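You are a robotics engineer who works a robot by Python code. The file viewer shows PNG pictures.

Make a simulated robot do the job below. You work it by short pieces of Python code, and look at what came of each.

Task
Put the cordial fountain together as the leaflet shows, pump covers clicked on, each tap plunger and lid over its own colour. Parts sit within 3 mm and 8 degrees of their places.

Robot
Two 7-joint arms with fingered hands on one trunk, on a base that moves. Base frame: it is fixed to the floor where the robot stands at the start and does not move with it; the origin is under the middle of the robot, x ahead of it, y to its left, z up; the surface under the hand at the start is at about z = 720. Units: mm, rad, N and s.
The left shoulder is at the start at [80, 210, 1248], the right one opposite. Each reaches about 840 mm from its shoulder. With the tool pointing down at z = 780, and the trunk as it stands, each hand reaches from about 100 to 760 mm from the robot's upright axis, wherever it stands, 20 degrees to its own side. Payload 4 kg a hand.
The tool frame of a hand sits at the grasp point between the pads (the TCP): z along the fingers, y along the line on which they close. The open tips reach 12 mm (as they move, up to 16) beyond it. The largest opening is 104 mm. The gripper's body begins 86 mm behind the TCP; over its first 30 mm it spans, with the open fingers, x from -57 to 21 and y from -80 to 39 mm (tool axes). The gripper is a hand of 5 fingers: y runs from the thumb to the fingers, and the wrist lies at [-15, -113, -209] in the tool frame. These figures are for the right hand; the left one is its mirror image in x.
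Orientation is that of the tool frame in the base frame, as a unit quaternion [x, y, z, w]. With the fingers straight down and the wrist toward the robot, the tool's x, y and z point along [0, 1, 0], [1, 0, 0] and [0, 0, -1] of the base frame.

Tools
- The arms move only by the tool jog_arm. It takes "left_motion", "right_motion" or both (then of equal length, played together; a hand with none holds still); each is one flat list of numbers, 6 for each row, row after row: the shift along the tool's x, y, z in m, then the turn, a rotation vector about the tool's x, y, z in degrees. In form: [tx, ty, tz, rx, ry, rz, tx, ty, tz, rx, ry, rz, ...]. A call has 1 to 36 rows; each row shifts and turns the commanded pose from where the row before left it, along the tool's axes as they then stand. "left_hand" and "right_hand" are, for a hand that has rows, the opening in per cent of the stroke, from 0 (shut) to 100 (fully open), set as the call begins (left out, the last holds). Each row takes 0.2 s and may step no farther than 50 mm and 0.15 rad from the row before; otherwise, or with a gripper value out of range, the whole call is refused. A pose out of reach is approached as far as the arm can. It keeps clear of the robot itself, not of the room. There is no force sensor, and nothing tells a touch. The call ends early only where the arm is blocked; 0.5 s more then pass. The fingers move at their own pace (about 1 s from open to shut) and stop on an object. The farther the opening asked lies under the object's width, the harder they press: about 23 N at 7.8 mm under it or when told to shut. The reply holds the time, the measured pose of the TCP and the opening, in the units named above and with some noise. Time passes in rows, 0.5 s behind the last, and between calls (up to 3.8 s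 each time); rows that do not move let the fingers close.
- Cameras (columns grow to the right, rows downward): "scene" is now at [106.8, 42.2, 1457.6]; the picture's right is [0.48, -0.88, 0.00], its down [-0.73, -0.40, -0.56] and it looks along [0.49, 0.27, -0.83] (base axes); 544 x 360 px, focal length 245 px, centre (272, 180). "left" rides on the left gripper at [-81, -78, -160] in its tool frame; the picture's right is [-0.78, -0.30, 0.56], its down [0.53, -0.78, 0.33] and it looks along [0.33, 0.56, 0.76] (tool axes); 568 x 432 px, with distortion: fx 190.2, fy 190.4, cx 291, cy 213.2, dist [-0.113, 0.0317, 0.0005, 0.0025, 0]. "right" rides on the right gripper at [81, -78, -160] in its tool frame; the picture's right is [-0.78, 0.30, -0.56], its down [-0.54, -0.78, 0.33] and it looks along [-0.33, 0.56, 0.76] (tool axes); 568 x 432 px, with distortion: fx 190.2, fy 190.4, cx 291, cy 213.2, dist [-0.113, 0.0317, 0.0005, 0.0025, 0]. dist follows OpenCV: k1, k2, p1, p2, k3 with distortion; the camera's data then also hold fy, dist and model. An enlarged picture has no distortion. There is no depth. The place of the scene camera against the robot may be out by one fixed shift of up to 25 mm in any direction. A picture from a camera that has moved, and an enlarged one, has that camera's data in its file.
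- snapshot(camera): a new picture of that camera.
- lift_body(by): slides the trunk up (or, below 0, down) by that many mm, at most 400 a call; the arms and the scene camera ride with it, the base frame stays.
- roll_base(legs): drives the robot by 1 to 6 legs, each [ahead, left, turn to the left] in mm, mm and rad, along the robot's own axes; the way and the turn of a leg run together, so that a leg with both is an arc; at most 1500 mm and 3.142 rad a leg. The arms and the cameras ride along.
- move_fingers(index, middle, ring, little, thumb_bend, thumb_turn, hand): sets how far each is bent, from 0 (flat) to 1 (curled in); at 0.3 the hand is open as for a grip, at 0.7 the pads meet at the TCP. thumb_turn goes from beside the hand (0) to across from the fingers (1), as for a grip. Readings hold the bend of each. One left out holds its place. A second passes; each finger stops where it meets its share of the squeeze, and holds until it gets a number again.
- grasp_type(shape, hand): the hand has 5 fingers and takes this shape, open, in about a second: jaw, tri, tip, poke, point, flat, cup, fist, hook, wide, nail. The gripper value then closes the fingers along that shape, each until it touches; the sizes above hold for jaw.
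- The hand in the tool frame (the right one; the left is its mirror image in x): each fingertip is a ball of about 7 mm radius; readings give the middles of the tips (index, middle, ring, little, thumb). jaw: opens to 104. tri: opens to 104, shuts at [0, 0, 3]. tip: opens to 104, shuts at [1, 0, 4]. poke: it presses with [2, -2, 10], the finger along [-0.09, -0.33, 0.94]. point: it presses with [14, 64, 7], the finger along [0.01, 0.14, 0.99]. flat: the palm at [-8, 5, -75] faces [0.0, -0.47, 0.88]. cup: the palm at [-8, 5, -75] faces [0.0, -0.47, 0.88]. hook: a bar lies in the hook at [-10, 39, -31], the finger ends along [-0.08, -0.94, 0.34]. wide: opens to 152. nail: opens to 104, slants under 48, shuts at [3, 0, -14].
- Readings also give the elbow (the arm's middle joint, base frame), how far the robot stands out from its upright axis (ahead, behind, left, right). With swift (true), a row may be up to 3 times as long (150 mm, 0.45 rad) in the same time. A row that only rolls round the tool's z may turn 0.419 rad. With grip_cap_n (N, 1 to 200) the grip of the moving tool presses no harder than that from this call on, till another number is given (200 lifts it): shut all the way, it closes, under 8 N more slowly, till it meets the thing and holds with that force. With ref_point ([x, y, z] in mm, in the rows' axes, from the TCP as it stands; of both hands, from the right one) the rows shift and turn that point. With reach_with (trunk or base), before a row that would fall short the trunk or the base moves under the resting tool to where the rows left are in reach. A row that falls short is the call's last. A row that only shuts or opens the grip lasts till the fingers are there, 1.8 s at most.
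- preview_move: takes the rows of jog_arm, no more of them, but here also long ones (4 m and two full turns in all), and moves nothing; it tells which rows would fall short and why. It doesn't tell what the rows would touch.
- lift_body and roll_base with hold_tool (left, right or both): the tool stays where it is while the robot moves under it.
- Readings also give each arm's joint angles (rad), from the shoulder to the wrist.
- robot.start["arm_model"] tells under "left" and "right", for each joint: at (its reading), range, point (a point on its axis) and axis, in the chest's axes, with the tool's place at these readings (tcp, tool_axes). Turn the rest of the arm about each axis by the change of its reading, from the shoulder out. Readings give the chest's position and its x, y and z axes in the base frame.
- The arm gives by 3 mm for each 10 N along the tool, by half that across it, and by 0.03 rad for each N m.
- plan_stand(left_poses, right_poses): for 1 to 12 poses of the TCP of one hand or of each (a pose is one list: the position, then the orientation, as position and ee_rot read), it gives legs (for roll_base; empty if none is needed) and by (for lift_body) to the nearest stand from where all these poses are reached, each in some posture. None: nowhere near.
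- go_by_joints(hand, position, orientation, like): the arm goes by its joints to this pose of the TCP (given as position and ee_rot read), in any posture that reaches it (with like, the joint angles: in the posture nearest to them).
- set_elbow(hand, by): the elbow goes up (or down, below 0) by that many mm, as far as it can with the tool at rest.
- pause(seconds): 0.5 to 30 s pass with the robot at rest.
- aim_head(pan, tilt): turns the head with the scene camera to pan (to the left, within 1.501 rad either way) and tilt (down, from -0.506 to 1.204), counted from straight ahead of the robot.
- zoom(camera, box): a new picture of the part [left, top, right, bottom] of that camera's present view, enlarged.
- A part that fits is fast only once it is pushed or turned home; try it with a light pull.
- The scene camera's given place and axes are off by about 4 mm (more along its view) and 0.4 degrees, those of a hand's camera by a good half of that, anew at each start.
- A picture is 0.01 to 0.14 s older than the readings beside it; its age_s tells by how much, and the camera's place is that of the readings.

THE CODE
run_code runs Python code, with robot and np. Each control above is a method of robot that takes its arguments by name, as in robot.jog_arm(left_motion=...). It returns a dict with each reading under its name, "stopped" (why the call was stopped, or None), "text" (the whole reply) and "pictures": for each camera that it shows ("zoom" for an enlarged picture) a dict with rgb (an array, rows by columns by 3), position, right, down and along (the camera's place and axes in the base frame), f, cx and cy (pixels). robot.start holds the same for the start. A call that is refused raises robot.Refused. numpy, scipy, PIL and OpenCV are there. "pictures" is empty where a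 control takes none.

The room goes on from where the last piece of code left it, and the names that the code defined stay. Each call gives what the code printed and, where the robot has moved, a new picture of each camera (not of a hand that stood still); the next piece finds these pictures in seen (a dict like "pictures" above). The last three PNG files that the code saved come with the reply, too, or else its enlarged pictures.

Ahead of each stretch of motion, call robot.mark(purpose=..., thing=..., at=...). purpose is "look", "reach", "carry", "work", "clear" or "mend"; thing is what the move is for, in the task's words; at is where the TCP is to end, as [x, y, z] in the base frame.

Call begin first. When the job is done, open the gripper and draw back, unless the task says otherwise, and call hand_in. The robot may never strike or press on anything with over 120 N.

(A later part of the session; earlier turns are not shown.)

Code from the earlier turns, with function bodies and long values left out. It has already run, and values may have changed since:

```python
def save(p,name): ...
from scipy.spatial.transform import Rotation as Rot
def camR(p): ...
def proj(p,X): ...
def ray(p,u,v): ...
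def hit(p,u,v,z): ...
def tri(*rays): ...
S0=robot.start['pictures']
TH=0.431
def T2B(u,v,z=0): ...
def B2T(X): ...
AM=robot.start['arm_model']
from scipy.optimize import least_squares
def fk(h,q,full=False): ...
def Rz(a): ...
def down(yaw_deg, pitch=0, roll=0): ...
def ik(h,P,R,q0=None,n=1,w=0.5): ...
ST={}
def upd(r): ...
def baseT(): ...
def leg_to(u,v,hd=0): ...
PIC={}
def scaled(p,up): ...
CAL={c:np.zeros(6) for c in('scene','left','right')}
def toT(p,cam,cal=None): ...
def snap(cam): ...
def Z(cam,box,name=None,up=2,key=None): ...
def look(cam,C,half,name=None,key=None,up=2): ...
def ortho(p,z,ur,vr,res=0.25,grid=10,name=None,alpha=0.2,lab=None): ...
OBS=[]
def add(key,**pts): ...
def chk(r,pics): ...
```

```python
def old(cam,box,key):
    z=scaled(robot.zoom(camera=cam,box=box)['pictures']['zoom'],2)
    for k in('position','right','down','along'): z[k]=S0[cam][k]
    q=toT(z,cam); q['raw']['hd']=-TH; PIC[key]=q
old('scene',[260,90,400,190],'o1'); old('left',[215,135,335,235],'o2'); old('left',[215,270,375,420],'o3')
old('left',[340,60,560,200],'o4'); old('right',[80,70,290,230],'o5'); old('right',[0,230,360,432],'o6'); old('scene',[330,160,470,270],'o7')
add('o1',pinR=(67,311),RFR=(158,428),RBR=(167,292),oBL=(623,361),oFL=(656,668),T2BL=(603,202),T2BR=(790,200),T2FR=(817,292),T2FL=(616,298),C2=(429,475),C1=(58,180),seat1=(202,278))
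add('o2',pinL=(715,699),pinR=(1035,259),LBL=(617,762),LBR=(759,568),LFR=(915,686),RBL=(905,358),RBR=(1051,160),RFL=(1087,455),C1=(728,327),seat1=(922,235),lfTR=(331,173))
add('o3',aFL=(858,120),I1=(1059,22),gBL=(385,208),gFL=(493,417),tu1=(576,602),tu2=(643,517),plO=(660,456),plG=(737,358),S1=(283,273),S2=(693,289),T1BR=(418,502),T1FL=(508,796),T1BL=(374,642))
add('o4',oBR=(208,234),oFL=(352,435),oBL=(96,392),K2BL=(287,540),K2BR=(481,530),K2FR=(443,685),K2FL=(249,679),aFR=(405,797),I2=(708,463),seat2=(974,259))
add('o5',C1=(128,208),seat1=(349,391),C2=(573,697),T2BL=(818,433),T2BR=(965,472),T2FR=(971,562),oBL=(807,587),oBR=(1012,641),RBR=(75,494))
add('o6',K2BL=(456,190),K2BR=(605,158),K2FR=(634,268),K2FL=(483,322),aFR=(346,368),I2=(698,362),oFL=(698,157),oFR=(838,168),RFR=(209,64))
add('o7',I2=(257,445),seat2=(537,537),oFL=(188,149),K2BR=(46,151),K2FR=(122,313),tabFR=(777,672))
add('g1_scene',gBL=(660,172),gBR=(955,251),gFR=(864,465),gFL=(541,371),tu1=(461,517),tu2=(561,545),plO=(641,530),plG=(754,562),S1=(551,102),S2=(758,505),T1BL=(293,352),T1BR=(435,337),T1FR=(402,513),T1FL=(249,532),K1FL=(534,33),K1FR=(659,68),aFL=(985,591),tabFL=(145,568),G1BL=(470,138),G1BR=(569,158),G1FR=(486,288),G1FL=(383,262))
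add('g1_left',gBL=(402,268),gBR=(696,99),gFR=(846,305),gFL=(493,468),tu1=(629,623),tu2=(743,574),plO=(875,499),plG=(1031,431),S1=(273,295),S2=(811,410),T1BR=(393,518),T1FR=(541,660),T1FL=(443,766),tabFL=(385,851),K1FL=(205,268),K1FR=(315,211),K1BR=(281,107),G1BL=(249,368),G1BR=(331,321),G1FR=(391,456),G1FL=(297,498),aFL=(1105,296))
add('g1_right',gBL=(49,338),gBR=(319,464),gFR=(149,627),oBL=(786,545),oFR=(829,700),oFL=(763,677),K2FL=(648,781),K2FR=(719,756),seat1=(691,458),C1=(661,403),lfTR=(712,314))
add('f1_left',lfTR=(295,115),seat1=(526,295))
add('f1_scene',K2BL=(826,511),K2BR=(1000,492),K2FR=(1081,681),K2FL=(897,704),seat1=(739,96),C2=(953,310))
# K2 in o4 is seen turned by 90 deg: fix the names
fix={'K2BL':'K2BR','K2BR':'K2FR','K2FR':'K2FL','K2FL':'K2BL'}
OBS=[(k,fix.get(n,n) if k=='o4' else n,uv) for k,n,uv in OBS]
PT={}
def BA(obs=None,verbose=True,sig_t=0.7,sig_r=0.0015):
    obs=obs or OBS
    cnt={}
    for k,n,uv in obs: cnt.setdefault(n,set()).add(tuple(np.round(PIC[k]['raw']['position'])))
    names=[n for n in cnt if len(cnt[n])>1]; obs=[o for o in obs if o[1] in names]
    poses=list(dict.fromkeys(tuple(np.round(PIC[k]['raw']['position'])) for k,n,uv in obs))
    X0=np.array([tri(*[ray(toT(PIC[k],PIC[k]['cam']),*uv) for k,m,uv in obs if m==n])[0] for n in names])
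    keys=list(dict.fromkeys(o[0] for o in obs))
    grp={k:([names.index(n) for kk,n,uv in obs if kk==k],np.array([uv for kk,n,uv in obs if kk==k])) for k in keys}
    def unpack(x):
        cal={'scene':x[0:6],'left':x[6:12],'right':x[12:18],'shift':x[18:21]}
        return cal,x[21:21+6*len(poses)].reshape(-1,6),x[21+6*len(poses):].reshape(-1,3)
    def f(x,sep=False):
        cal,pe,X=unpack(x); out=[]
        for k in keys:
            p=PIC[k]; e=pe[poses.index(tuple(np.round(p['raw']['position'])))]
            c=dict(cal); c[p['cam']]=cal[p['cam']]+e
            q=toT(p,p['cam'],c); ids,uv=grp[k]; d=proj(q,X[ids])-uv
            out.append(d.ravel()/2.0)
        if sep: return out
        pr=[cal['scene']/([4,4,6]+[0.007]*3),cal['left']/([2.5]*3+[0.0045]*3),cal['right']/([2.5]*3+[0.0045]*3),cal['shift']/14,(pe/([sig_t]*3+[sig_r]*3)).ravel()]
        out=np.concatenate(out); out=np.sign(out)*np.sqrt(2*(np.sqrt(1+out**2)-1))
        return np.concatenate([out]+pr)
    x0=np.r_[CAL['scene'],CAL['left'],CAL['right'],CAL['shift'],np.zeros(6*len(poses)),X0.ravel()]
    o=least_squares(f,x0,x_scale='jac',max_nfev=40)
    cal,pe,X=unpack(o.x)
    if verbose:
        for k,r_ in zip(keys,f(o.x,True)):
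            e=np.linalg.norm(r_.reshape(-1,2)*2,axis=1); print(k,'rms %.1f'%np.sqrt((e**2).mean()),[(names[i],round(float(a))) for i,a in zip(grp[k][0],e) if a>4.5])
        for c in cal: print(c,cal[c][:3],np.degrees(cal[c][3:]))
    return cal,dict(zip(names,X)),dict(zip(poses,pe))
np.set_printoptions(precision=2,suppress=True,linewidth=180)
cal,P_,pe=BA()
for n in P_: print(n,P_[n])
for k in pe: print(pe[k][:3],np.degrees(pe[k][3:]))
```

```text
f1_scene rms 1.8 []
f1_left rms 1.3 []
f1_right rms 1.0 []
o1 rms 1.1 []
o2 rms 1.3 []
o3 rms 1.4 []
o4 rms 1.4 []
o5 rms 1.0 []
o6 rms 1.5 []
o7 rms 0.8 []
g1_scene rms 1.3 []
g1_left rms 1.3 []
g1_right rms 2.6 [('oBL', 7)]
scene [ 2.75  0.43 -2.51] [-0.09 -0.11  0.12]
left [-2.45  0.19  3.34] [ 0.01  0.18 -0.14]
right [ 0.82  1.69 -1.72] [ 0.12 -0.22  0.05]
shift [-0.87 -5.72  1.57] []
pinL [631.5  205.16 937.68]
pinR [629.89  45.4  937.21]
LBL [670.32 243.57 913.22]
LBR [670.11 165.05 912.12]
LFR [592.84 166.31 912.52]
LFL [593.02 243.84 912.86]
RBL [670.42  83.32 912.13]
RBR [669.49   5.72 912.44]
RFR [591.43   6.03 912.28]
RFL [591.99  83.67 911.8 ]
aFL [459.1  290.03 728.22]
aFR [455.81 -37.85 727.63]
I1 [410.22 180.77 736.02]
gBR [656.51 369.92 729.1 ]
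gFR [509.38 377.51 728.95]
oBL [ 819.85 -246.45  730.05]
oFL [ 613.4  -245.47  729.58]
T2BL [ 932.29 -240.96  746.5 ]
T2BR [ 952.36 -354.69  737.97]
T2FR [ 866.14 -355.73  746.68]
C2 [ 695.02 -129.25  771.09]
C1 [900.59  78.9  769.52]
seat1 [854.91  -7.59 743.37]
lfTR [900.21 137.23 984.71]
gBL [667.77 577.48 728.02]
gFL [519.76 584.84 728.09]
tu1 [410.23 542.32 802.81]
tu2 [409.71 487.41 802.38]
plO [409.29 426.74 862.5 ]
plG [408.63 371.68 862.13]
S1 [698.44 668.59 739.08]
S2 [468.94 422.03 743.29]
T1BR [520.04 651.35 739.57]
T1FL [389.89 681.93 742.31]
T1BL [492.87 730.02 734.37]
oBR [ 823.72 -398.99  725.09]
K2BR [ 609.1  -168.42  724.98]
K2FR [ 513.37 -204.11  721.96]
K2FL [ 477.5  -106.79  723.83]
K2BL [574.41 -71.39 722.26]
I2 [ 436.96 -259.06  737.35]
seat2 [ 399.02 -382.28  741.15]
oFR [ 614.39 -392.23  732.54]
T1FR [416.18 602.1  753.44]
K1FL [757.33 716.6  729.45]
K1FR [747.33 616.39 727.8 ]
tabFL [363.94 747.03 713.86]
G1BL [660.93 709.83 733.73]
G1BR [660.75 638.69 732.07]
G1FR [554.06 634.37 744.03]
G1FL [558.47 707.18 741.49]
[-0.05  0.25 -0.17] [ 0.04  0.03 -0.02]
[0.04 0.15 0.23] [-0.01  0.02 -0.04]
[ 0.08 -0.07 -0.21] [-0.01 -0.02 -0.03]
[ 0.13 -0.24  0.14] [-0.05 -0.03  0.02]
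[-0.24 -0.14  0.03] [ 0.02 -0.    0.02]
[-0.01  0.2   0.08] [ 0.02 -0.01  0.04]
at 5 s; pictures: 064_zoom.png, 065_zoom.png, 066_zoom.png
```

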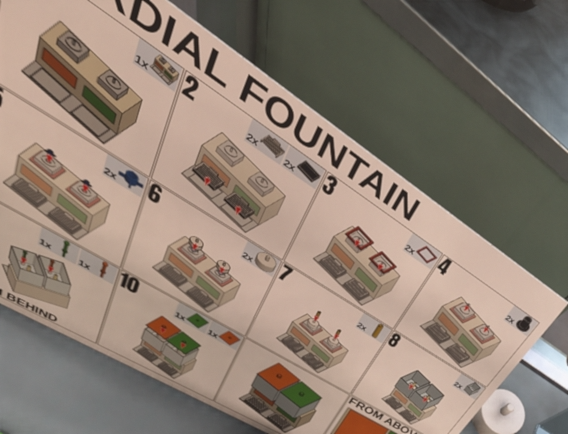

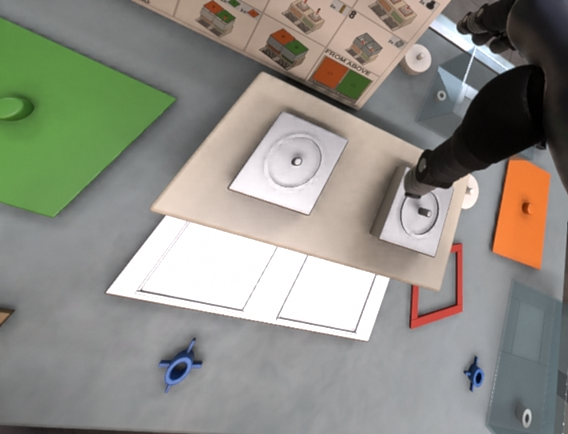

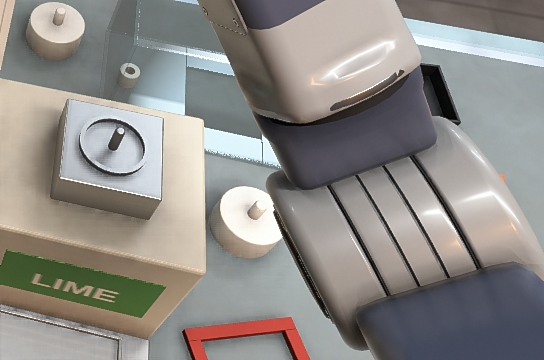

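```python
CAL.update(cal); PT.update(P_)
def recal():
    for k in PIC: PIC[k]=toT(PIC[k],PIC[k]['cam'])
recal()
look('scene',(510,205,730),(55,70,10),'a',key='pkL_s')
look('left',(510,205,730),(55,70,10),'b',key='pkL_l')
look('scene',(510,45,730),(55,70,10),'c',key='pkR_s')
```

```text
Traceback (most recent call last):
  File "code18", line 5, in <module>
    recal()
    ~~~~~^^
  File "code18", line 4, in recal
    for k in PIC: PIC[k]=toT(PIC[k],PIC[k]['cam'])
                                    ~~~~~~^^^^^^^
KeyError: 'cam'
at 5 s; pictures: none, as the robot has not moved
```

```python
look('scene',(610,675,735),(55,45,20),'a',key='G1_s')
look('left',(610,675,735),(55,45,20),'b',key='G1_l')
look('scene',(455,665,735),(65,65,10),'c',key='T1_s')
```

```text
at 5 s; pictures: a.png, b.png, c.png
```

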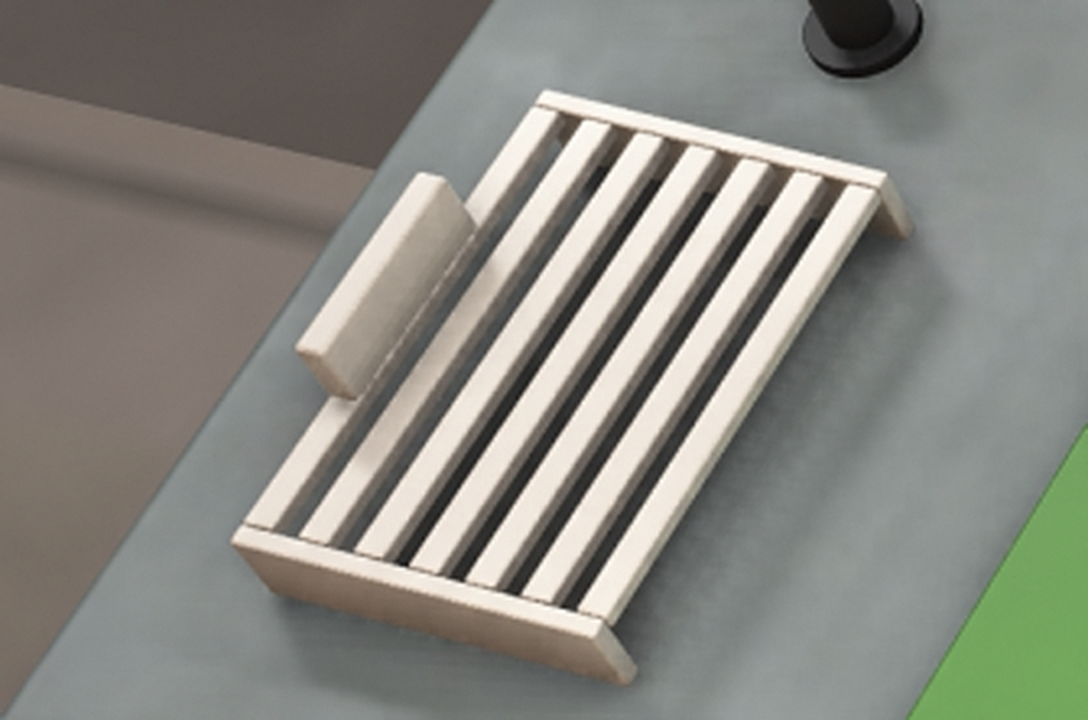

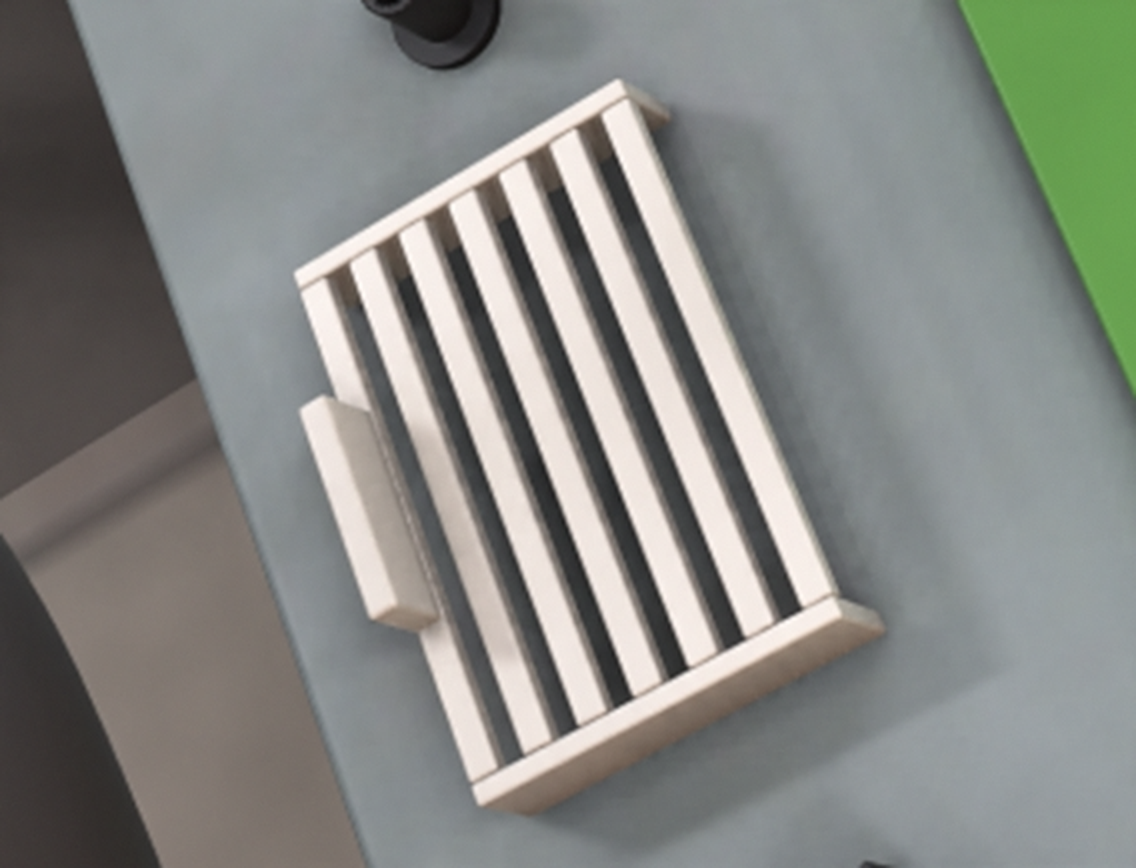

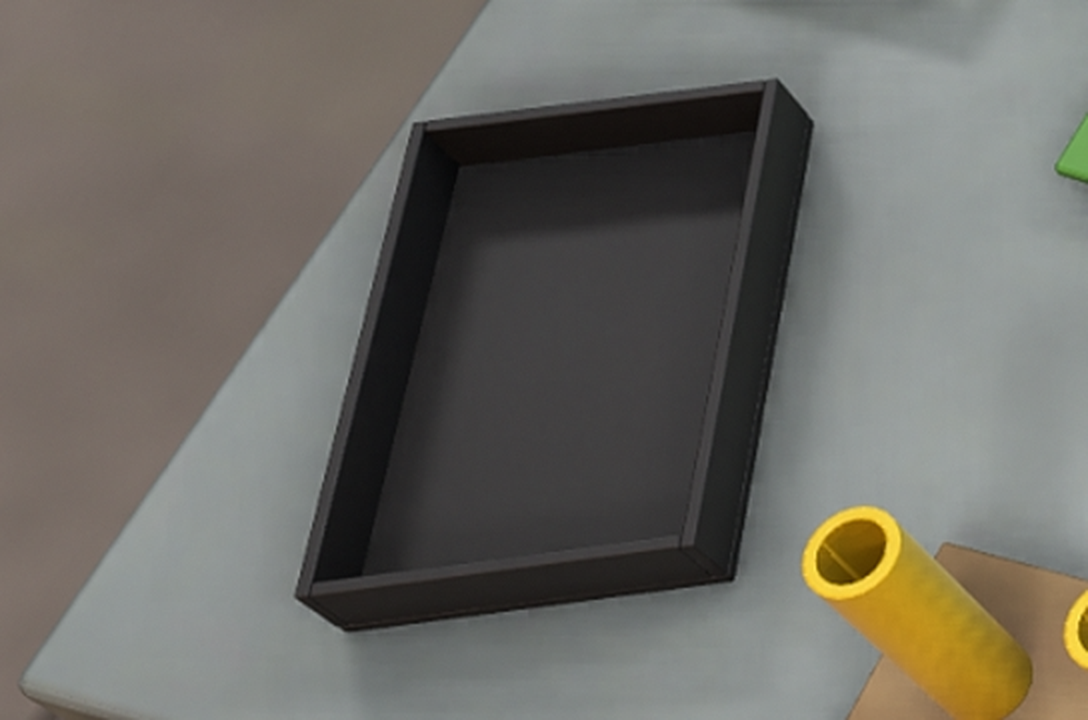

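```python
for k in [k for k in PIC if 'cam' not in PIC[k]]: del PIC[k]
recal()
def T2(k1,uv1,k2,uv2): 
    X,e=tri(ray(PIC[k1],*uv1),ray(PIC[k2],*uv2)); return X,e
np.set_printoptions(precision=1,suppress=True,linewidth=180)
for n,a,b in [('BL',(541,91),(294,272)),('BR',(886,172),(620,79)),('FR',(599,636),(843,614)),('FL',(232,543),(479,805)),('FRbot',(628,685),(886,631)),('FLbot',(275,596),(527,812)),('hBL',(421,172),(301,411)),('hFR',(319,354),(399,607)),('hFL',(296,349),(370,618))]:
    print(n,*T2('G1_s',a,'G1_l',b))
for uv in [(414,123),(777,78),(697,545),(295,597)]: print([hit(PIC['T1_s'],*uv,z) for z in(742,)])
for uv in [(813,124),(733,580),(345,631)]: print([hit(PIC['T1_s'],*uv,z) for z in(720,)])
look('scene',(510,205,730),(55,70,10),'a',key='pkL_s')
look('left',(510,205,730),(55,70,10),'b',key='pkL_l')
look('scene',(510,45,730),(55,70,10),'c',key='pkR_s')
```

```text
BL [661.7 709.9 734.3] [0.1, 0.1]
BR [659.5 637.6 735. ] [0.3, 0.3]
FR [559.1 641.  732.4] [0.6, 0.6]
FL [561.3 714.2 731.1] [0.3, 0.3]
FRbot [558.  640.7 717.3] [0.4, 0.4]
FLbot [562.9 716.4 709.6] [0.2, 0.2]
hBL [632.  711.9 747.4] [0.5, 0.5]
hFR [590.3 705.4 751.6] [0.6, 0.6]
hFL [592.9 713.5 746.8] [0.3, 0.3]
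[array([491.2, 723. , 742. ])]
[array([520.8, 649.7, 742. ])]
[array([419.6, 608.1, 742. ])]
[array([390. , 682.7, 742. ])]
[array([520.4, 649.9, 720. ])]
[array([419.7, 609.8, 720. ])]
[array([390.3, 683.6, 720. ])]
at 5 s; pictures: a.png, b.png, c.png
```

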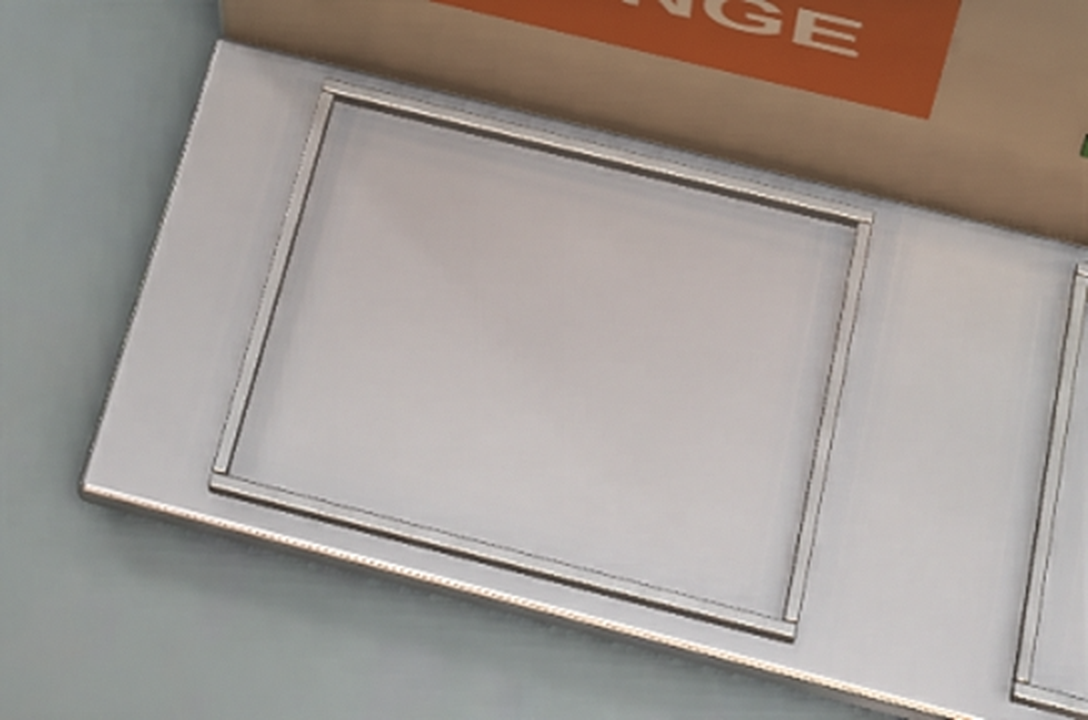

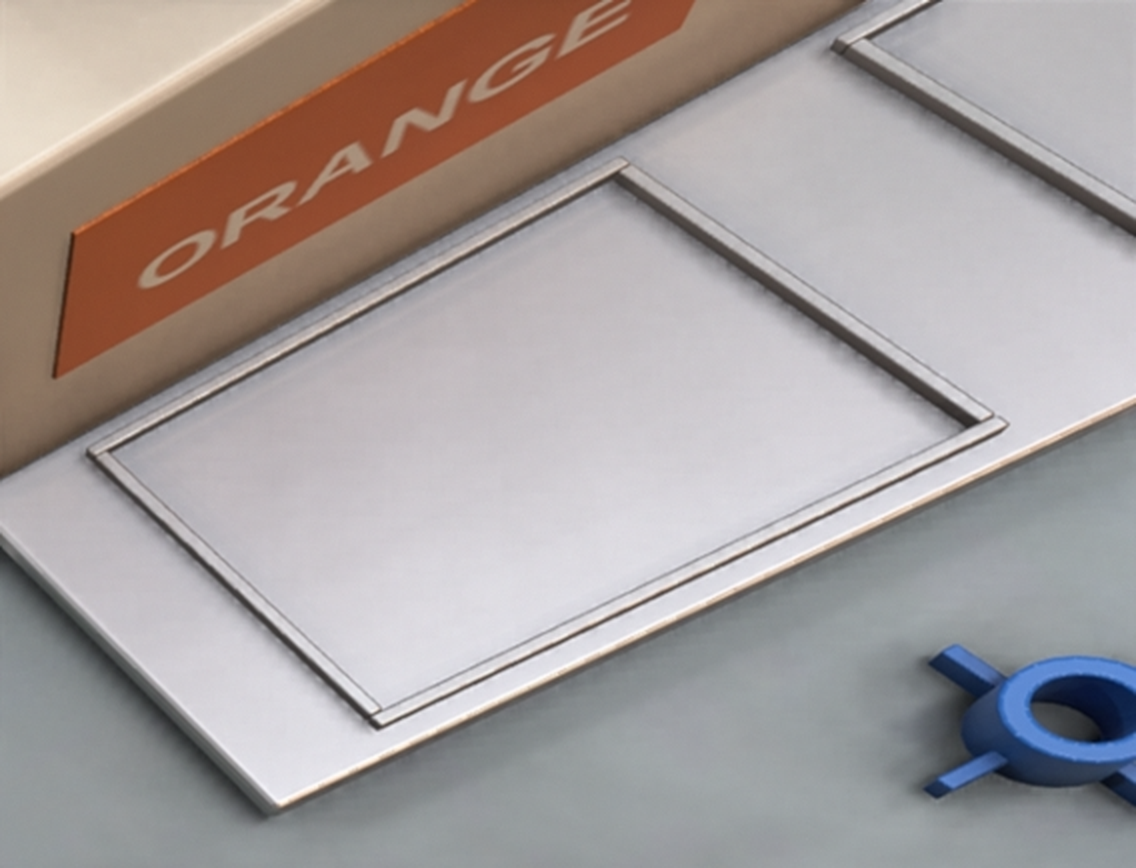

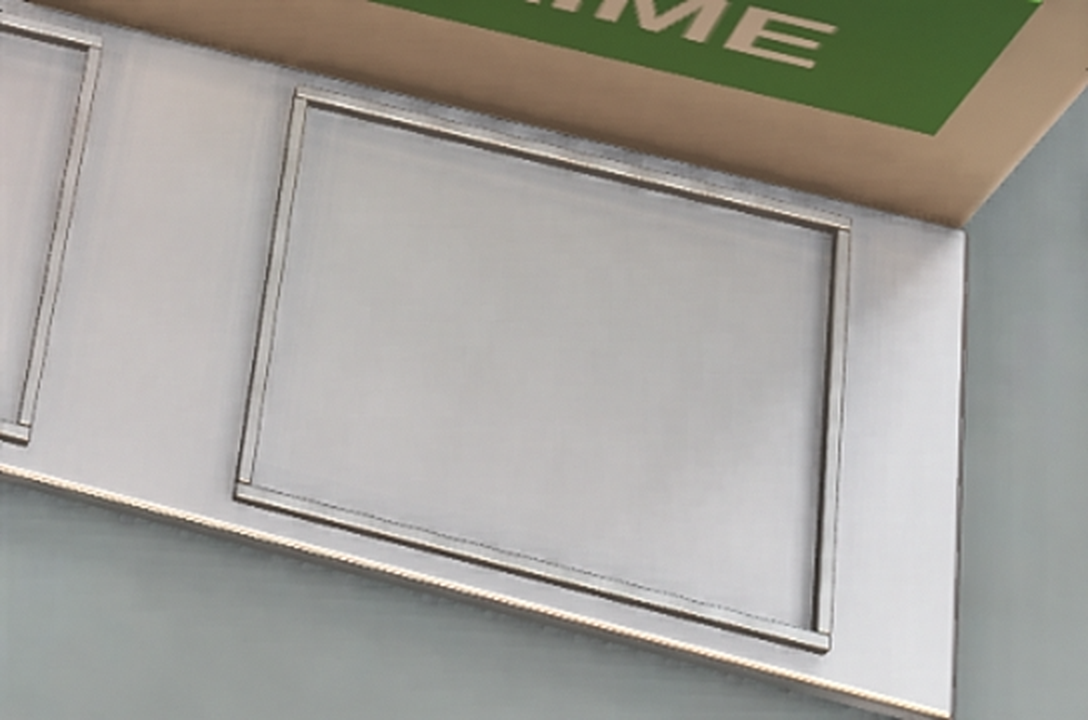

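```python
def H(k,z,*uvs):
    X=np.array([hit(PIC[k],*uv,z) for uv in uvs]); return X
def rect(X):
    X=np.array(X)[:,:2]; d=np.roll(X,-1,0)-X
    print(X.tolist().__repr__()[:0],np.round(X,1).tolist(),'centre',X.mean(0),'sides',np.linalg.norm(d,axis=1),'ang',np.degrees(np.arctan2(d[:,1],d[:,0])))
for a,b in [((333,93),(108,456)),((858,221),(620,173)),((784,620),(978,420)),((227,474),(383,709))]: print(T2('pkL_s',a,'pkL_l',b))
rect(H('pkL_s',730,(333,93),(858,221),(784,620),(227,474)))
rect(H('pkL_l',730,(108,456),(620,173),(978,420),(383,709)))
rect(H('pkR_s',730,(306,101),(836,230),(817,631),(250,484)))
print(H('pkL_s',727,(218,40)),H('pkR_s',727,(965,230)))
print('body top', tri(ray(PIC['f1_scene'],206,270),ray(PIC['f1_left'],430,648),ray(PIC['f1_right'],348,402)))
print('body top BL', tri(ray(PIC['f1_scene'],277,57),ray(PIC['f1_left'],284,519),ray(PIC['f1_right'],606,85)))
print('body top FR', tri(ray(PIC['f1_scene'],861,421),ray(PIC['f1_right'],1016,590)))
for z in(736,739,742):
    rect(H('G1_s',z,(541,91),(886,172),(599,636),(232,543)))
    rect(H('G1_l',z,(294,272),(620,79),(843,614),(479,805)))
print(H('G1_s',720,(628,685),(275,596),(913,232)))
look('left',(930,660,735),(70,90,20),'a',key='G2_l')
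look('scene',(930,660,735),(70,90,20),'b',key='G2_s')
Z('left',[130,20,430,260],'c')
```

```text
(array([548. , 262. , 734.9]), [1.1, 1.1])
(array([547. , 149.8, 736. ]), [0.6, 0.6])
(array([465.9, 150.1, 735.5]), [0.1, 0.1])
(array([466.9, 262.2, 734.8]), [0.5, 0.5])
 [[551.1, 262.5], [550.0, 149.5], [467.6, 150.0], [468.9, 262.7]] centre [509.4 206.1] sides [112.9  82.4 112.7  82.3] ang [-90.6 179.7  89.4  -0.1]
 [[548.5, 260.8], [548.3, 146.9], [466.8, 147.4], [467.3, 260.8]] centre [507.7 204. ] sides [113.9  81.5 113.4  81.2] ang [-90.1 179.7  89.7  -0. ]
 [[549.0, 101.5], [548.0, -11.5], [466.2, -11.2], [467.1, 102.1]] centre [507.6  45.2] sides [113.   81.8 113.2  81.9] ang [-90.5 179.8  89.5  -0.4]
[[558.1 289.9 727. ]] [[555.7 -39.  727. ]]
body top (array([559.9, 288.3, 879.2]), [0.4, 0.5, 0.8])
body top BL (array([705.6, 287.1, 878.1]), [0.6, 0.6, 0.4])
body top FR (array([556.9, -38. , 877.5]), [0.1, 0.1])
 [[660.6, 708.6], [659.2, 637.0], [558.1, 638.6], [559.5, 710.5]] centre [609.4 673.7] sides [ 71.6 101.1  71.9 101.1] ang [-91.1 179.1  88.9  -1.1]
 [[660.9, 709.1], [658.6, 637.2], [557.2, 639.9], [559.3, 711.9]] centre [609.  674.5] sides [ 71.9 101.4  72.1 101.7] ang [-91.8 178.5  88.4  -1.6]
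 [[659.0, 706.4], [657.5, 635.0], [556.9, 636.7], [558.3, 708.2]] centre [607.9 671.6] sides [ 71.3 100.7  71.6 100.7] ang [-91.1 179.1  88.9  -1.1]
 [[659.4, 707.6], [657.1, 636.2], [556.2, 638.8], [558.2, 710.5]] centre [607.7 673.3] sides [ 71.5 100.9  71.7 101.2] ang [-91.8 178.5  88.4  -1.6]
 [[657.3, 704.1], [655.9, 633.1], [555.6, 634.8], [557.0, 706.0]] centre [606.4 669.5] sides [ 71.  100.3  71.3 100.3] ang [-91.1 179.1  88.9  -1.1]
 [[657.8, 706.2], [655.6, 635.2], [555.2, 637.8], [557.2, 709.0]] centre [606.5 672. ] sides [ 71.1 100.4  71.3 100.6] ang [-91.8 178.5  88.4  -1.6]
[[557.2 639.  720. ]
 [558.4 708.9 720. ]
 [656.9 635.8 720. ]]
at 5 s; pictures: a.png, b.png, c.png
```

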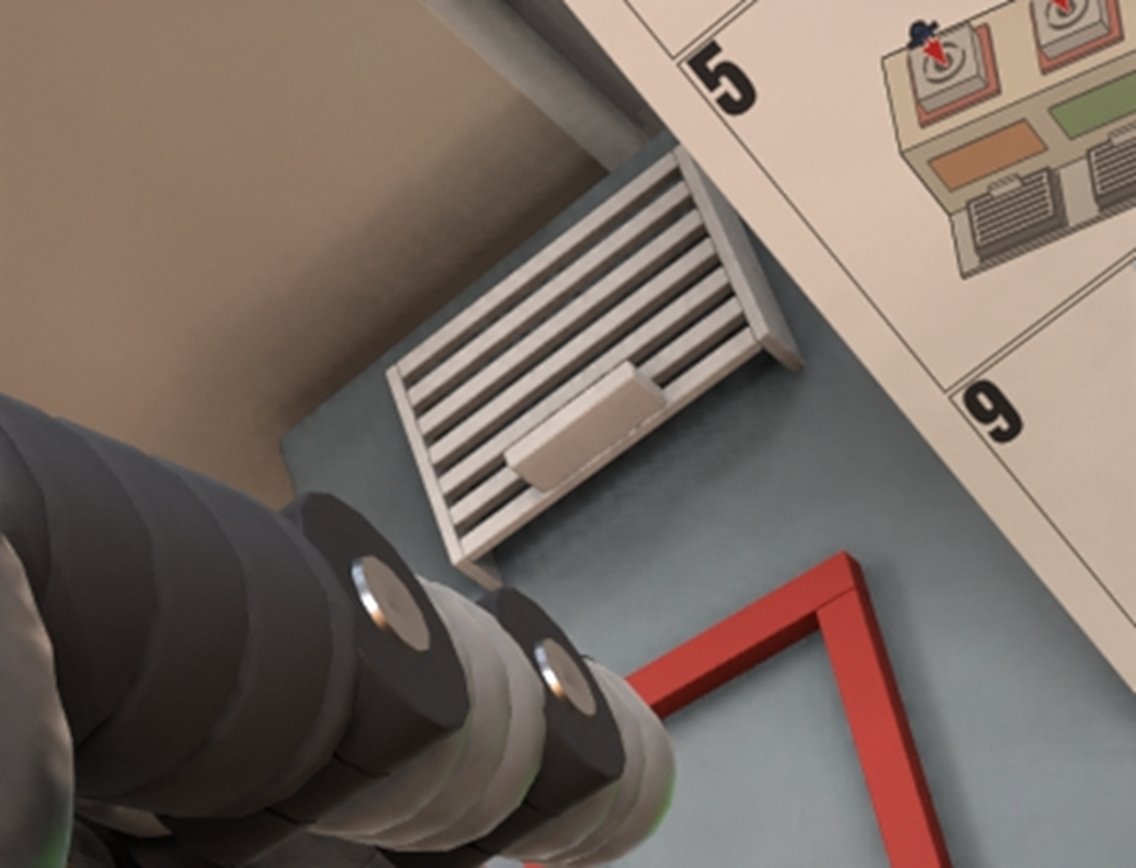

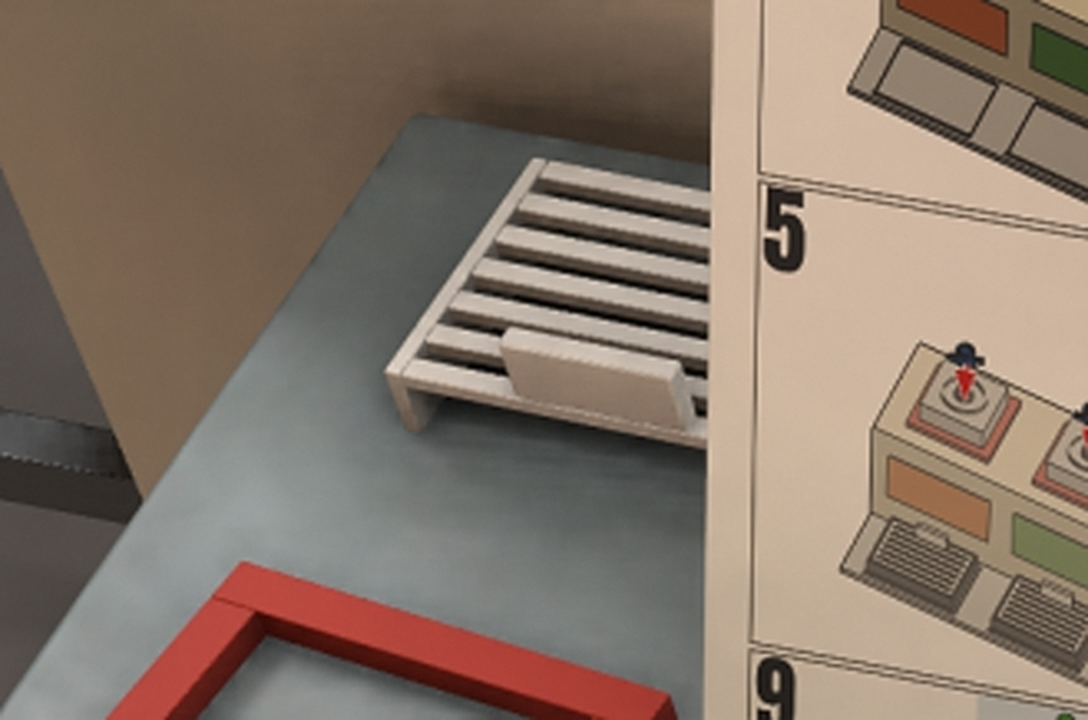

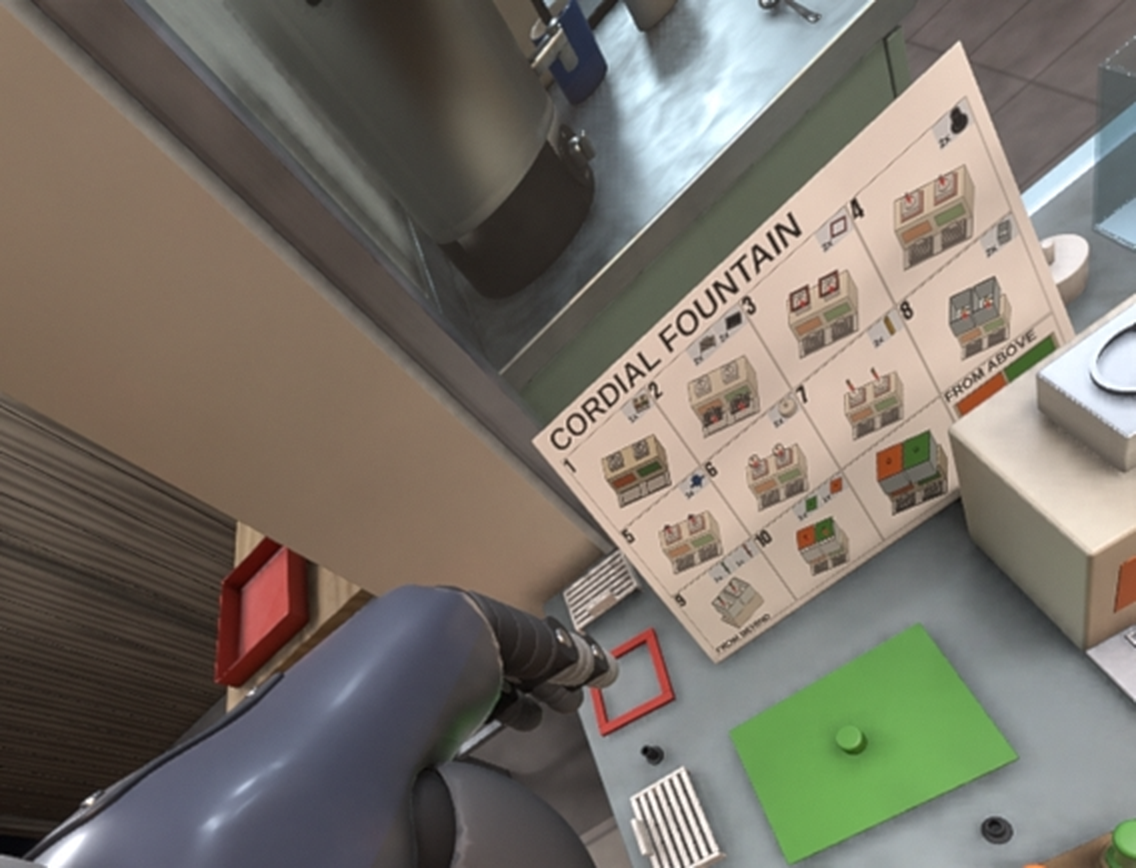

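```python
s0=toT(S0['scene'],'scene'); s0['raw']['hd']=-TH; s0=toT(s0,'scene'); s1=snap('scene')
print('legs',hit(s0,354,291,0),hit(s0,392,295,0),hit(s1,181,304,0),hit(s0,150,272,0))
PIC['lf_l']=PIC['c']
print('G2',T2('G2_l',(386,373),'G2_s',(533,158)),T2('G2_l',(456,567),'G2_s',(385,373)))
rect(H('G2_l',738,(386,373),(680,146),(767,336),(456,567)))
print(H('G2_s',738,(533,158),(385,373)))
print('table BL',H('G2_l',720,(280,440)),H('G2_s',720,(413,115)))
print('leaflet TL',tri(ray(PIC['lf_l'],532,439),ray(s1,204.5,96)),'BL',tri(ray(PIC['lf_l'],716,661),ray(PIC['g1_scene'],743,87),ray(PIC['g1_right'],191,293)))
Z('scene',[150,0,460,205],'a',key='back_s')
Z('right',[130,0,430,230],'b',key='back_r')
Z('left',[400,200,568,432],'c')
```

```text
legs [ 392.9 -451.2    0. ] [ 387.3 -656.3    0. ] [399.  708.1   0. ] [411.1 704.2   0. ]
G2 (array([988.6, 695.5, 731.6]), [0.3, 0.3]) (array([916.6, 697.5, 731.2]), [0.1, 0.1])
 [[982.1, 692.8], [978.9, 592.7], [907.3, 594.4], [910.0, 694.4]] centre [944.6 643.6] sides [100.2  71.7 100.1  72.2] ang [-91.8 178.6  88.4  -1.3]
[[981.8 690.7 738. ]
 [910.5 692.7 738. ]]
table BL [[1007.7  738.7  720. ]] [[1006.9  736.6  720. ]]
leaflet TL (array([887.9, 551.7, 992.5]), [1.2, 1.2]) BL (array([750.5, 553.4, 726.5]), [1.7, 0.9, 1.6])
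at 5 s; pictures: a.png, b.png, c.png
```

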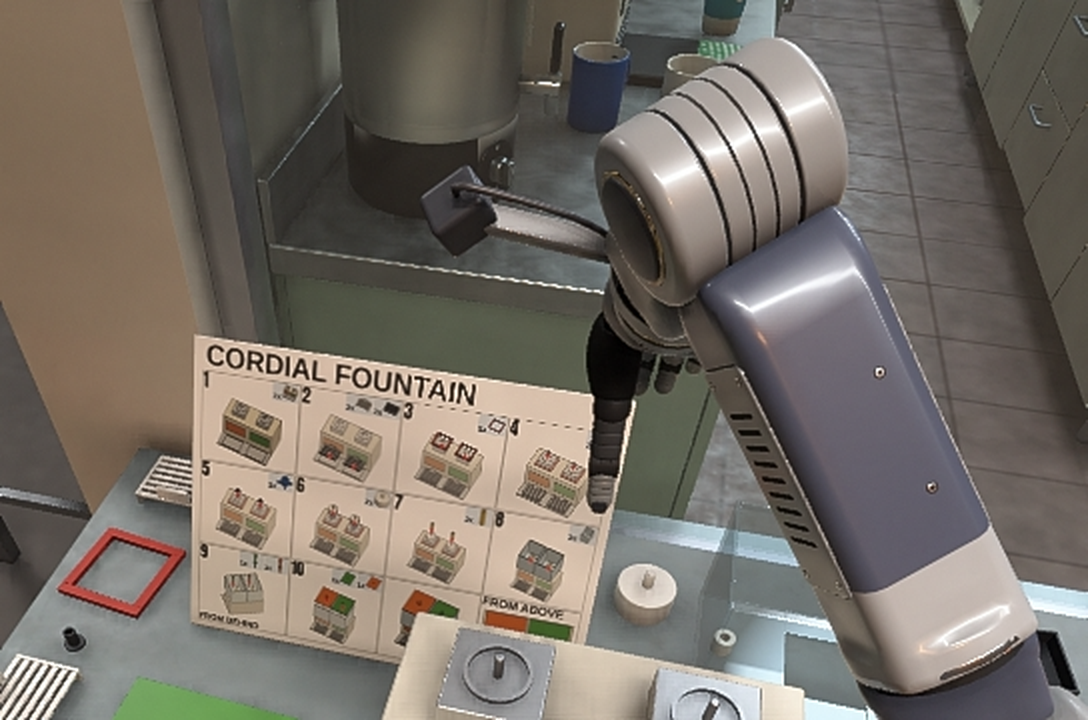

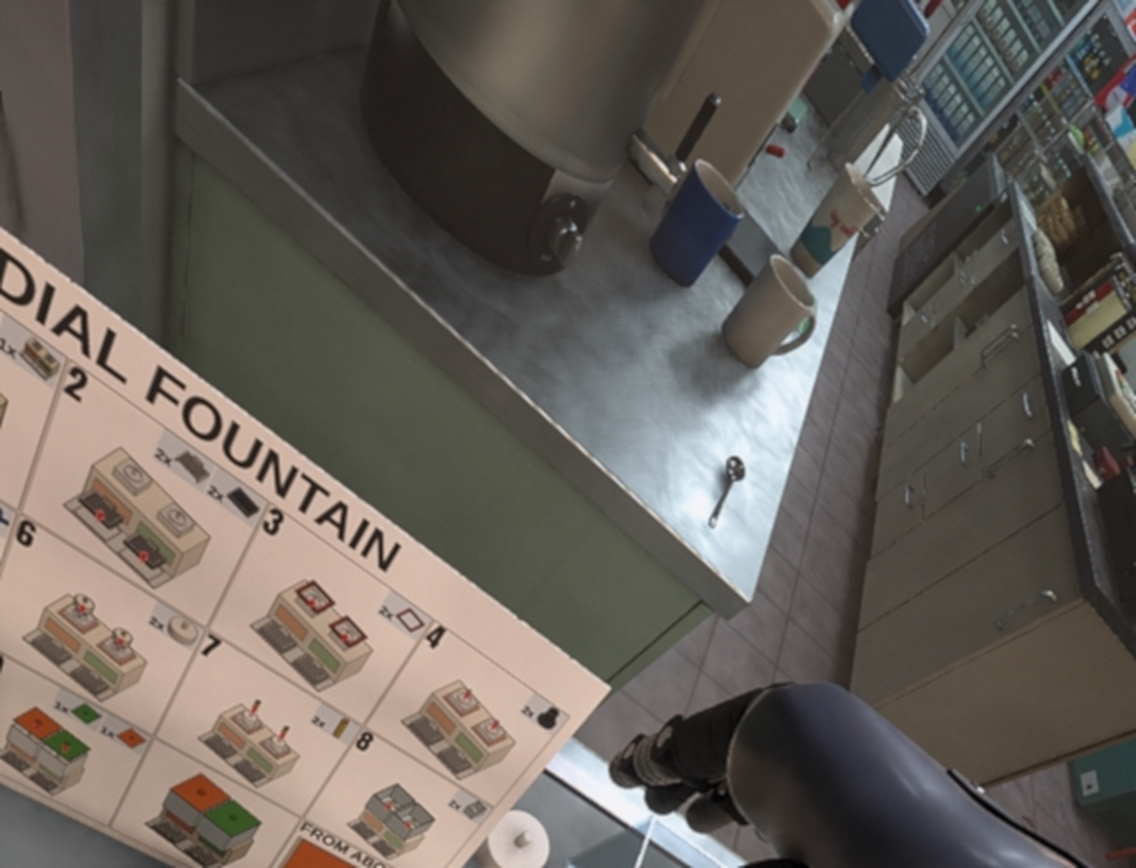

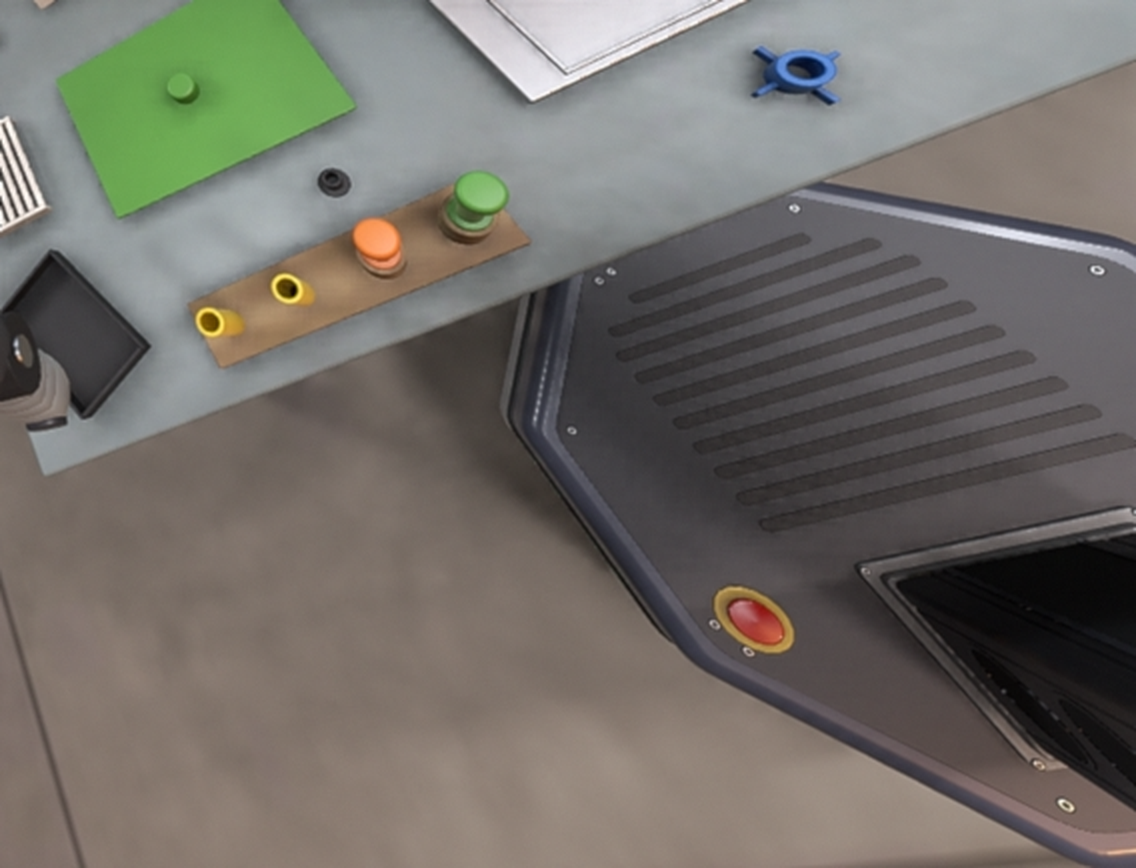

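```python
bu,bv,bh=baseT()
for z in(200,250,300):
    X=H('c',z,(520,420),(700,660),(1085,850),(815,190),(1130,245),(862,570),(1135,508))
    print(z,((X-[bu,bv,0])@Rz(bh))[:,:2].round().tolist())
def toChest(P,R,stand):
    u,v,hd,zc=stand; Rc=Rz(hd); return Rc.T@(np.array(P,float)-[u,v,zc]),Rc.T@R
def test(h,P,R,stand,q0=None,n=6):
    e,q=ik(h,*toChest(P,R,stand),q0=q0 if q0 is not None else ST[h+'_joint angles'],n=n)
    lo,hi=np.array(AM[h]['range']).T
    pts=fk(h,q,True)[2]@Rz(stand[2]).T+[stand[0],stand[1],stand[3]]
    return 'err %.1f'%e,np.round(q,2).tolist(),'margin %.2f'%np.minimum(q-lo,hi-q).min(),'elbow',pts[3].round().tolist()
for stand in[(200,380,0,1180),(230,360,0,1180)]:
    print(stand)
    print('G2',test('left',(911,643,750),down(-1,0,-12),stand))
    print('G2>T1',test('left',(443,697,752),down(-68,0,-12),stand))
    print('T1',test('left',(455,666,735),down(22),stand))
    print('T1>pk',test('left',(492,205,742),down(-90),stand))
    print('G1',test('right',(608,706,750),down(88),stand))
for stand in[(230,-100,0,1180),(260,-100,0,1130)]:
    print(stand)
    print('G1>T2',test('right',(938,-298,752),down(3),stand))
    print('T2',test('right',(890,-298,735),down(93),stand))
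    print('T2 tilt',test('right',(890,-298,735),down(93,0,-15),stand), down(93,0,-15)[:,2])
    print('T2>pk',test('right',(492,45,742),down(90,0,-15),stand))
print(down(-1,0,-12)[:,2])
```

```text
200 [[102.0, 246.0], [-115.0, 243.0], [-255.0, 97.0], [211.0, -128.0], [90.0, -256.0], [-77.0, 82.0], [-75.0, -103.0]]
250 [[108.0, 248.0], [-99.0, 245.0], [-233.0, 106.0], [211.0, -109.0], [96.0, -231.0], [-63.0, 92.0], [-61.0, -85.0]]
300 [[114.0, 250.0], [-84.0, 247.0], [-211.0, 114.0], [212.0, -90.0], [102.0, -206.0], [-50.0, 101.0], [-47.0, -67.0]]
(200, 380, 0, 1180)
G2 ('err 0.0', [0.34, 1.34, -2.55, 0.42, -0.14, 0.42, 2.67], 'margin 0.02', 'elbow', [553.0, 699.0, 1126.0])
G2>T1 ('err 0.0', [-1.05, -0.72, 1.35, 1.68, 1.37, -1.62, -1.4], 'margin 0.38', 'elbow', [162.0, 755.0, 956.0])
T1 ('err 0.0', [-0.44, -0.89, 0.33, 2.16, -0.19, -0.78, 0.78], 'margin 0.26', 'elbow', [54.0, 689.0, 1005.0])
T1>pk ('err 0.0', [-1.58, 0.4, 0.96, 1.46, 0.21, -1.32, -0.99], 'margin 0.29', 'elbow', [262.0, 484.0, 898.0])
G1 ('err 0.0', [-0.82, 1.03, -0.41, 0.33, 0.82, -0.83, -0.81], 'margin 0.29', 'elbow', [454.0, 346.0, 1010.0])
(230, 360, 0, 1180)
G2 ('err 0.0', [0.46, 1.41, -2.55, 0.64, -0.13, 0.32, 2.61], 'margin 0.02', 'elbow', [571.0, 713.0, 1148.0])
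G2>T1 ('err 0.0', [-0.94, -0.76, 1.32, 1.68, 1.39, -1.66, -1.48], 'margin 0.35', 'elbow', [170.0, 728.0, 965.0])
T1 ('err 0.0', [-0.22, -0.97, 0.35, 2.16, -0.0, -0.63, 0.49], 'margin 0.18', 'elbow', [55.0, 619.0, 1025.0])
T1>pk ('err 0.0', [-1.78, 0.28, 1.07, 1.59, 0.26, -1.31, -0.91], 'margin 0.09', 'elbow', [277.0, 501.0, 888.0])
G1 ('err 0.0', [-0.87, 1.03, -0.48, 0.35, 0.83, -0.81, -0.7], 'margin 0.32', 'elbow', [475.0, 333.0, 1008.0])
(230, -100, 0, 1180)
G1>T2 ('err 0.0', [0.2, 0.91, -0.61, 0.61, 0.41, -0.8, 0.11], 'margin 0.57', 'elbow', [530.0, -368.0, 983.0])
T2 ('err 36.1', [0.16, 1.17, -0.11, 0.05, 0.75, -1.28, -1.97], 'margin 0.02', 'elbow', [573.0, -356.0, 1042.0])
T2 tilt ('err 4.7', [0.19, 1.14, -0.1, 0.05, 0.84, -1.2, -2.17], 'margin 0.02', 'elbow', [568.0, -362.0, 1035.0]) [ 0.3  0.  -1. ]
T2>pk ('err 0.0', [-0.18, 0.05, -0.89, 1.71, 0.16, -1.06, -0.61], 'margin 0.86', 'elbow', [313.0, -326.0, 878.0])
(260, -100, 0, 1130)
G1>T2 ('err 0.0', [0.31, 0.83, -0.63, 0.95, 0.35, -1.03, 0.17], 'margin 0.92', 'elbow', [536.0, -385.0, 914.0])
T2 ('err 6.9', [0.18, 1.23, -0.15, 0.05, 0.78, -1.45, -1.92], 'margin 0.02', 'elbow', [611.0, -362.0, 1011.0])
T2 tilt ('err 0.0', [0.37, 0.96, -0.55, 0.61, 1.13, -1.38, -1.86], 'margin 0.58', 'elbow', [556.0, -405.0, 943.0]) [ 0.3  0.  -1. ]
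T2>pk ('err 0.0', [-0.19, 0.07, -0.98, 1.88, 0.09, -1.22, -0.47], 'margin 0.69', 'elbow', [351.0, -325.0, 828.0])
[-0.  -0.2 -1. ]
at 5 s; pictures: none, as the robot has not moved
```

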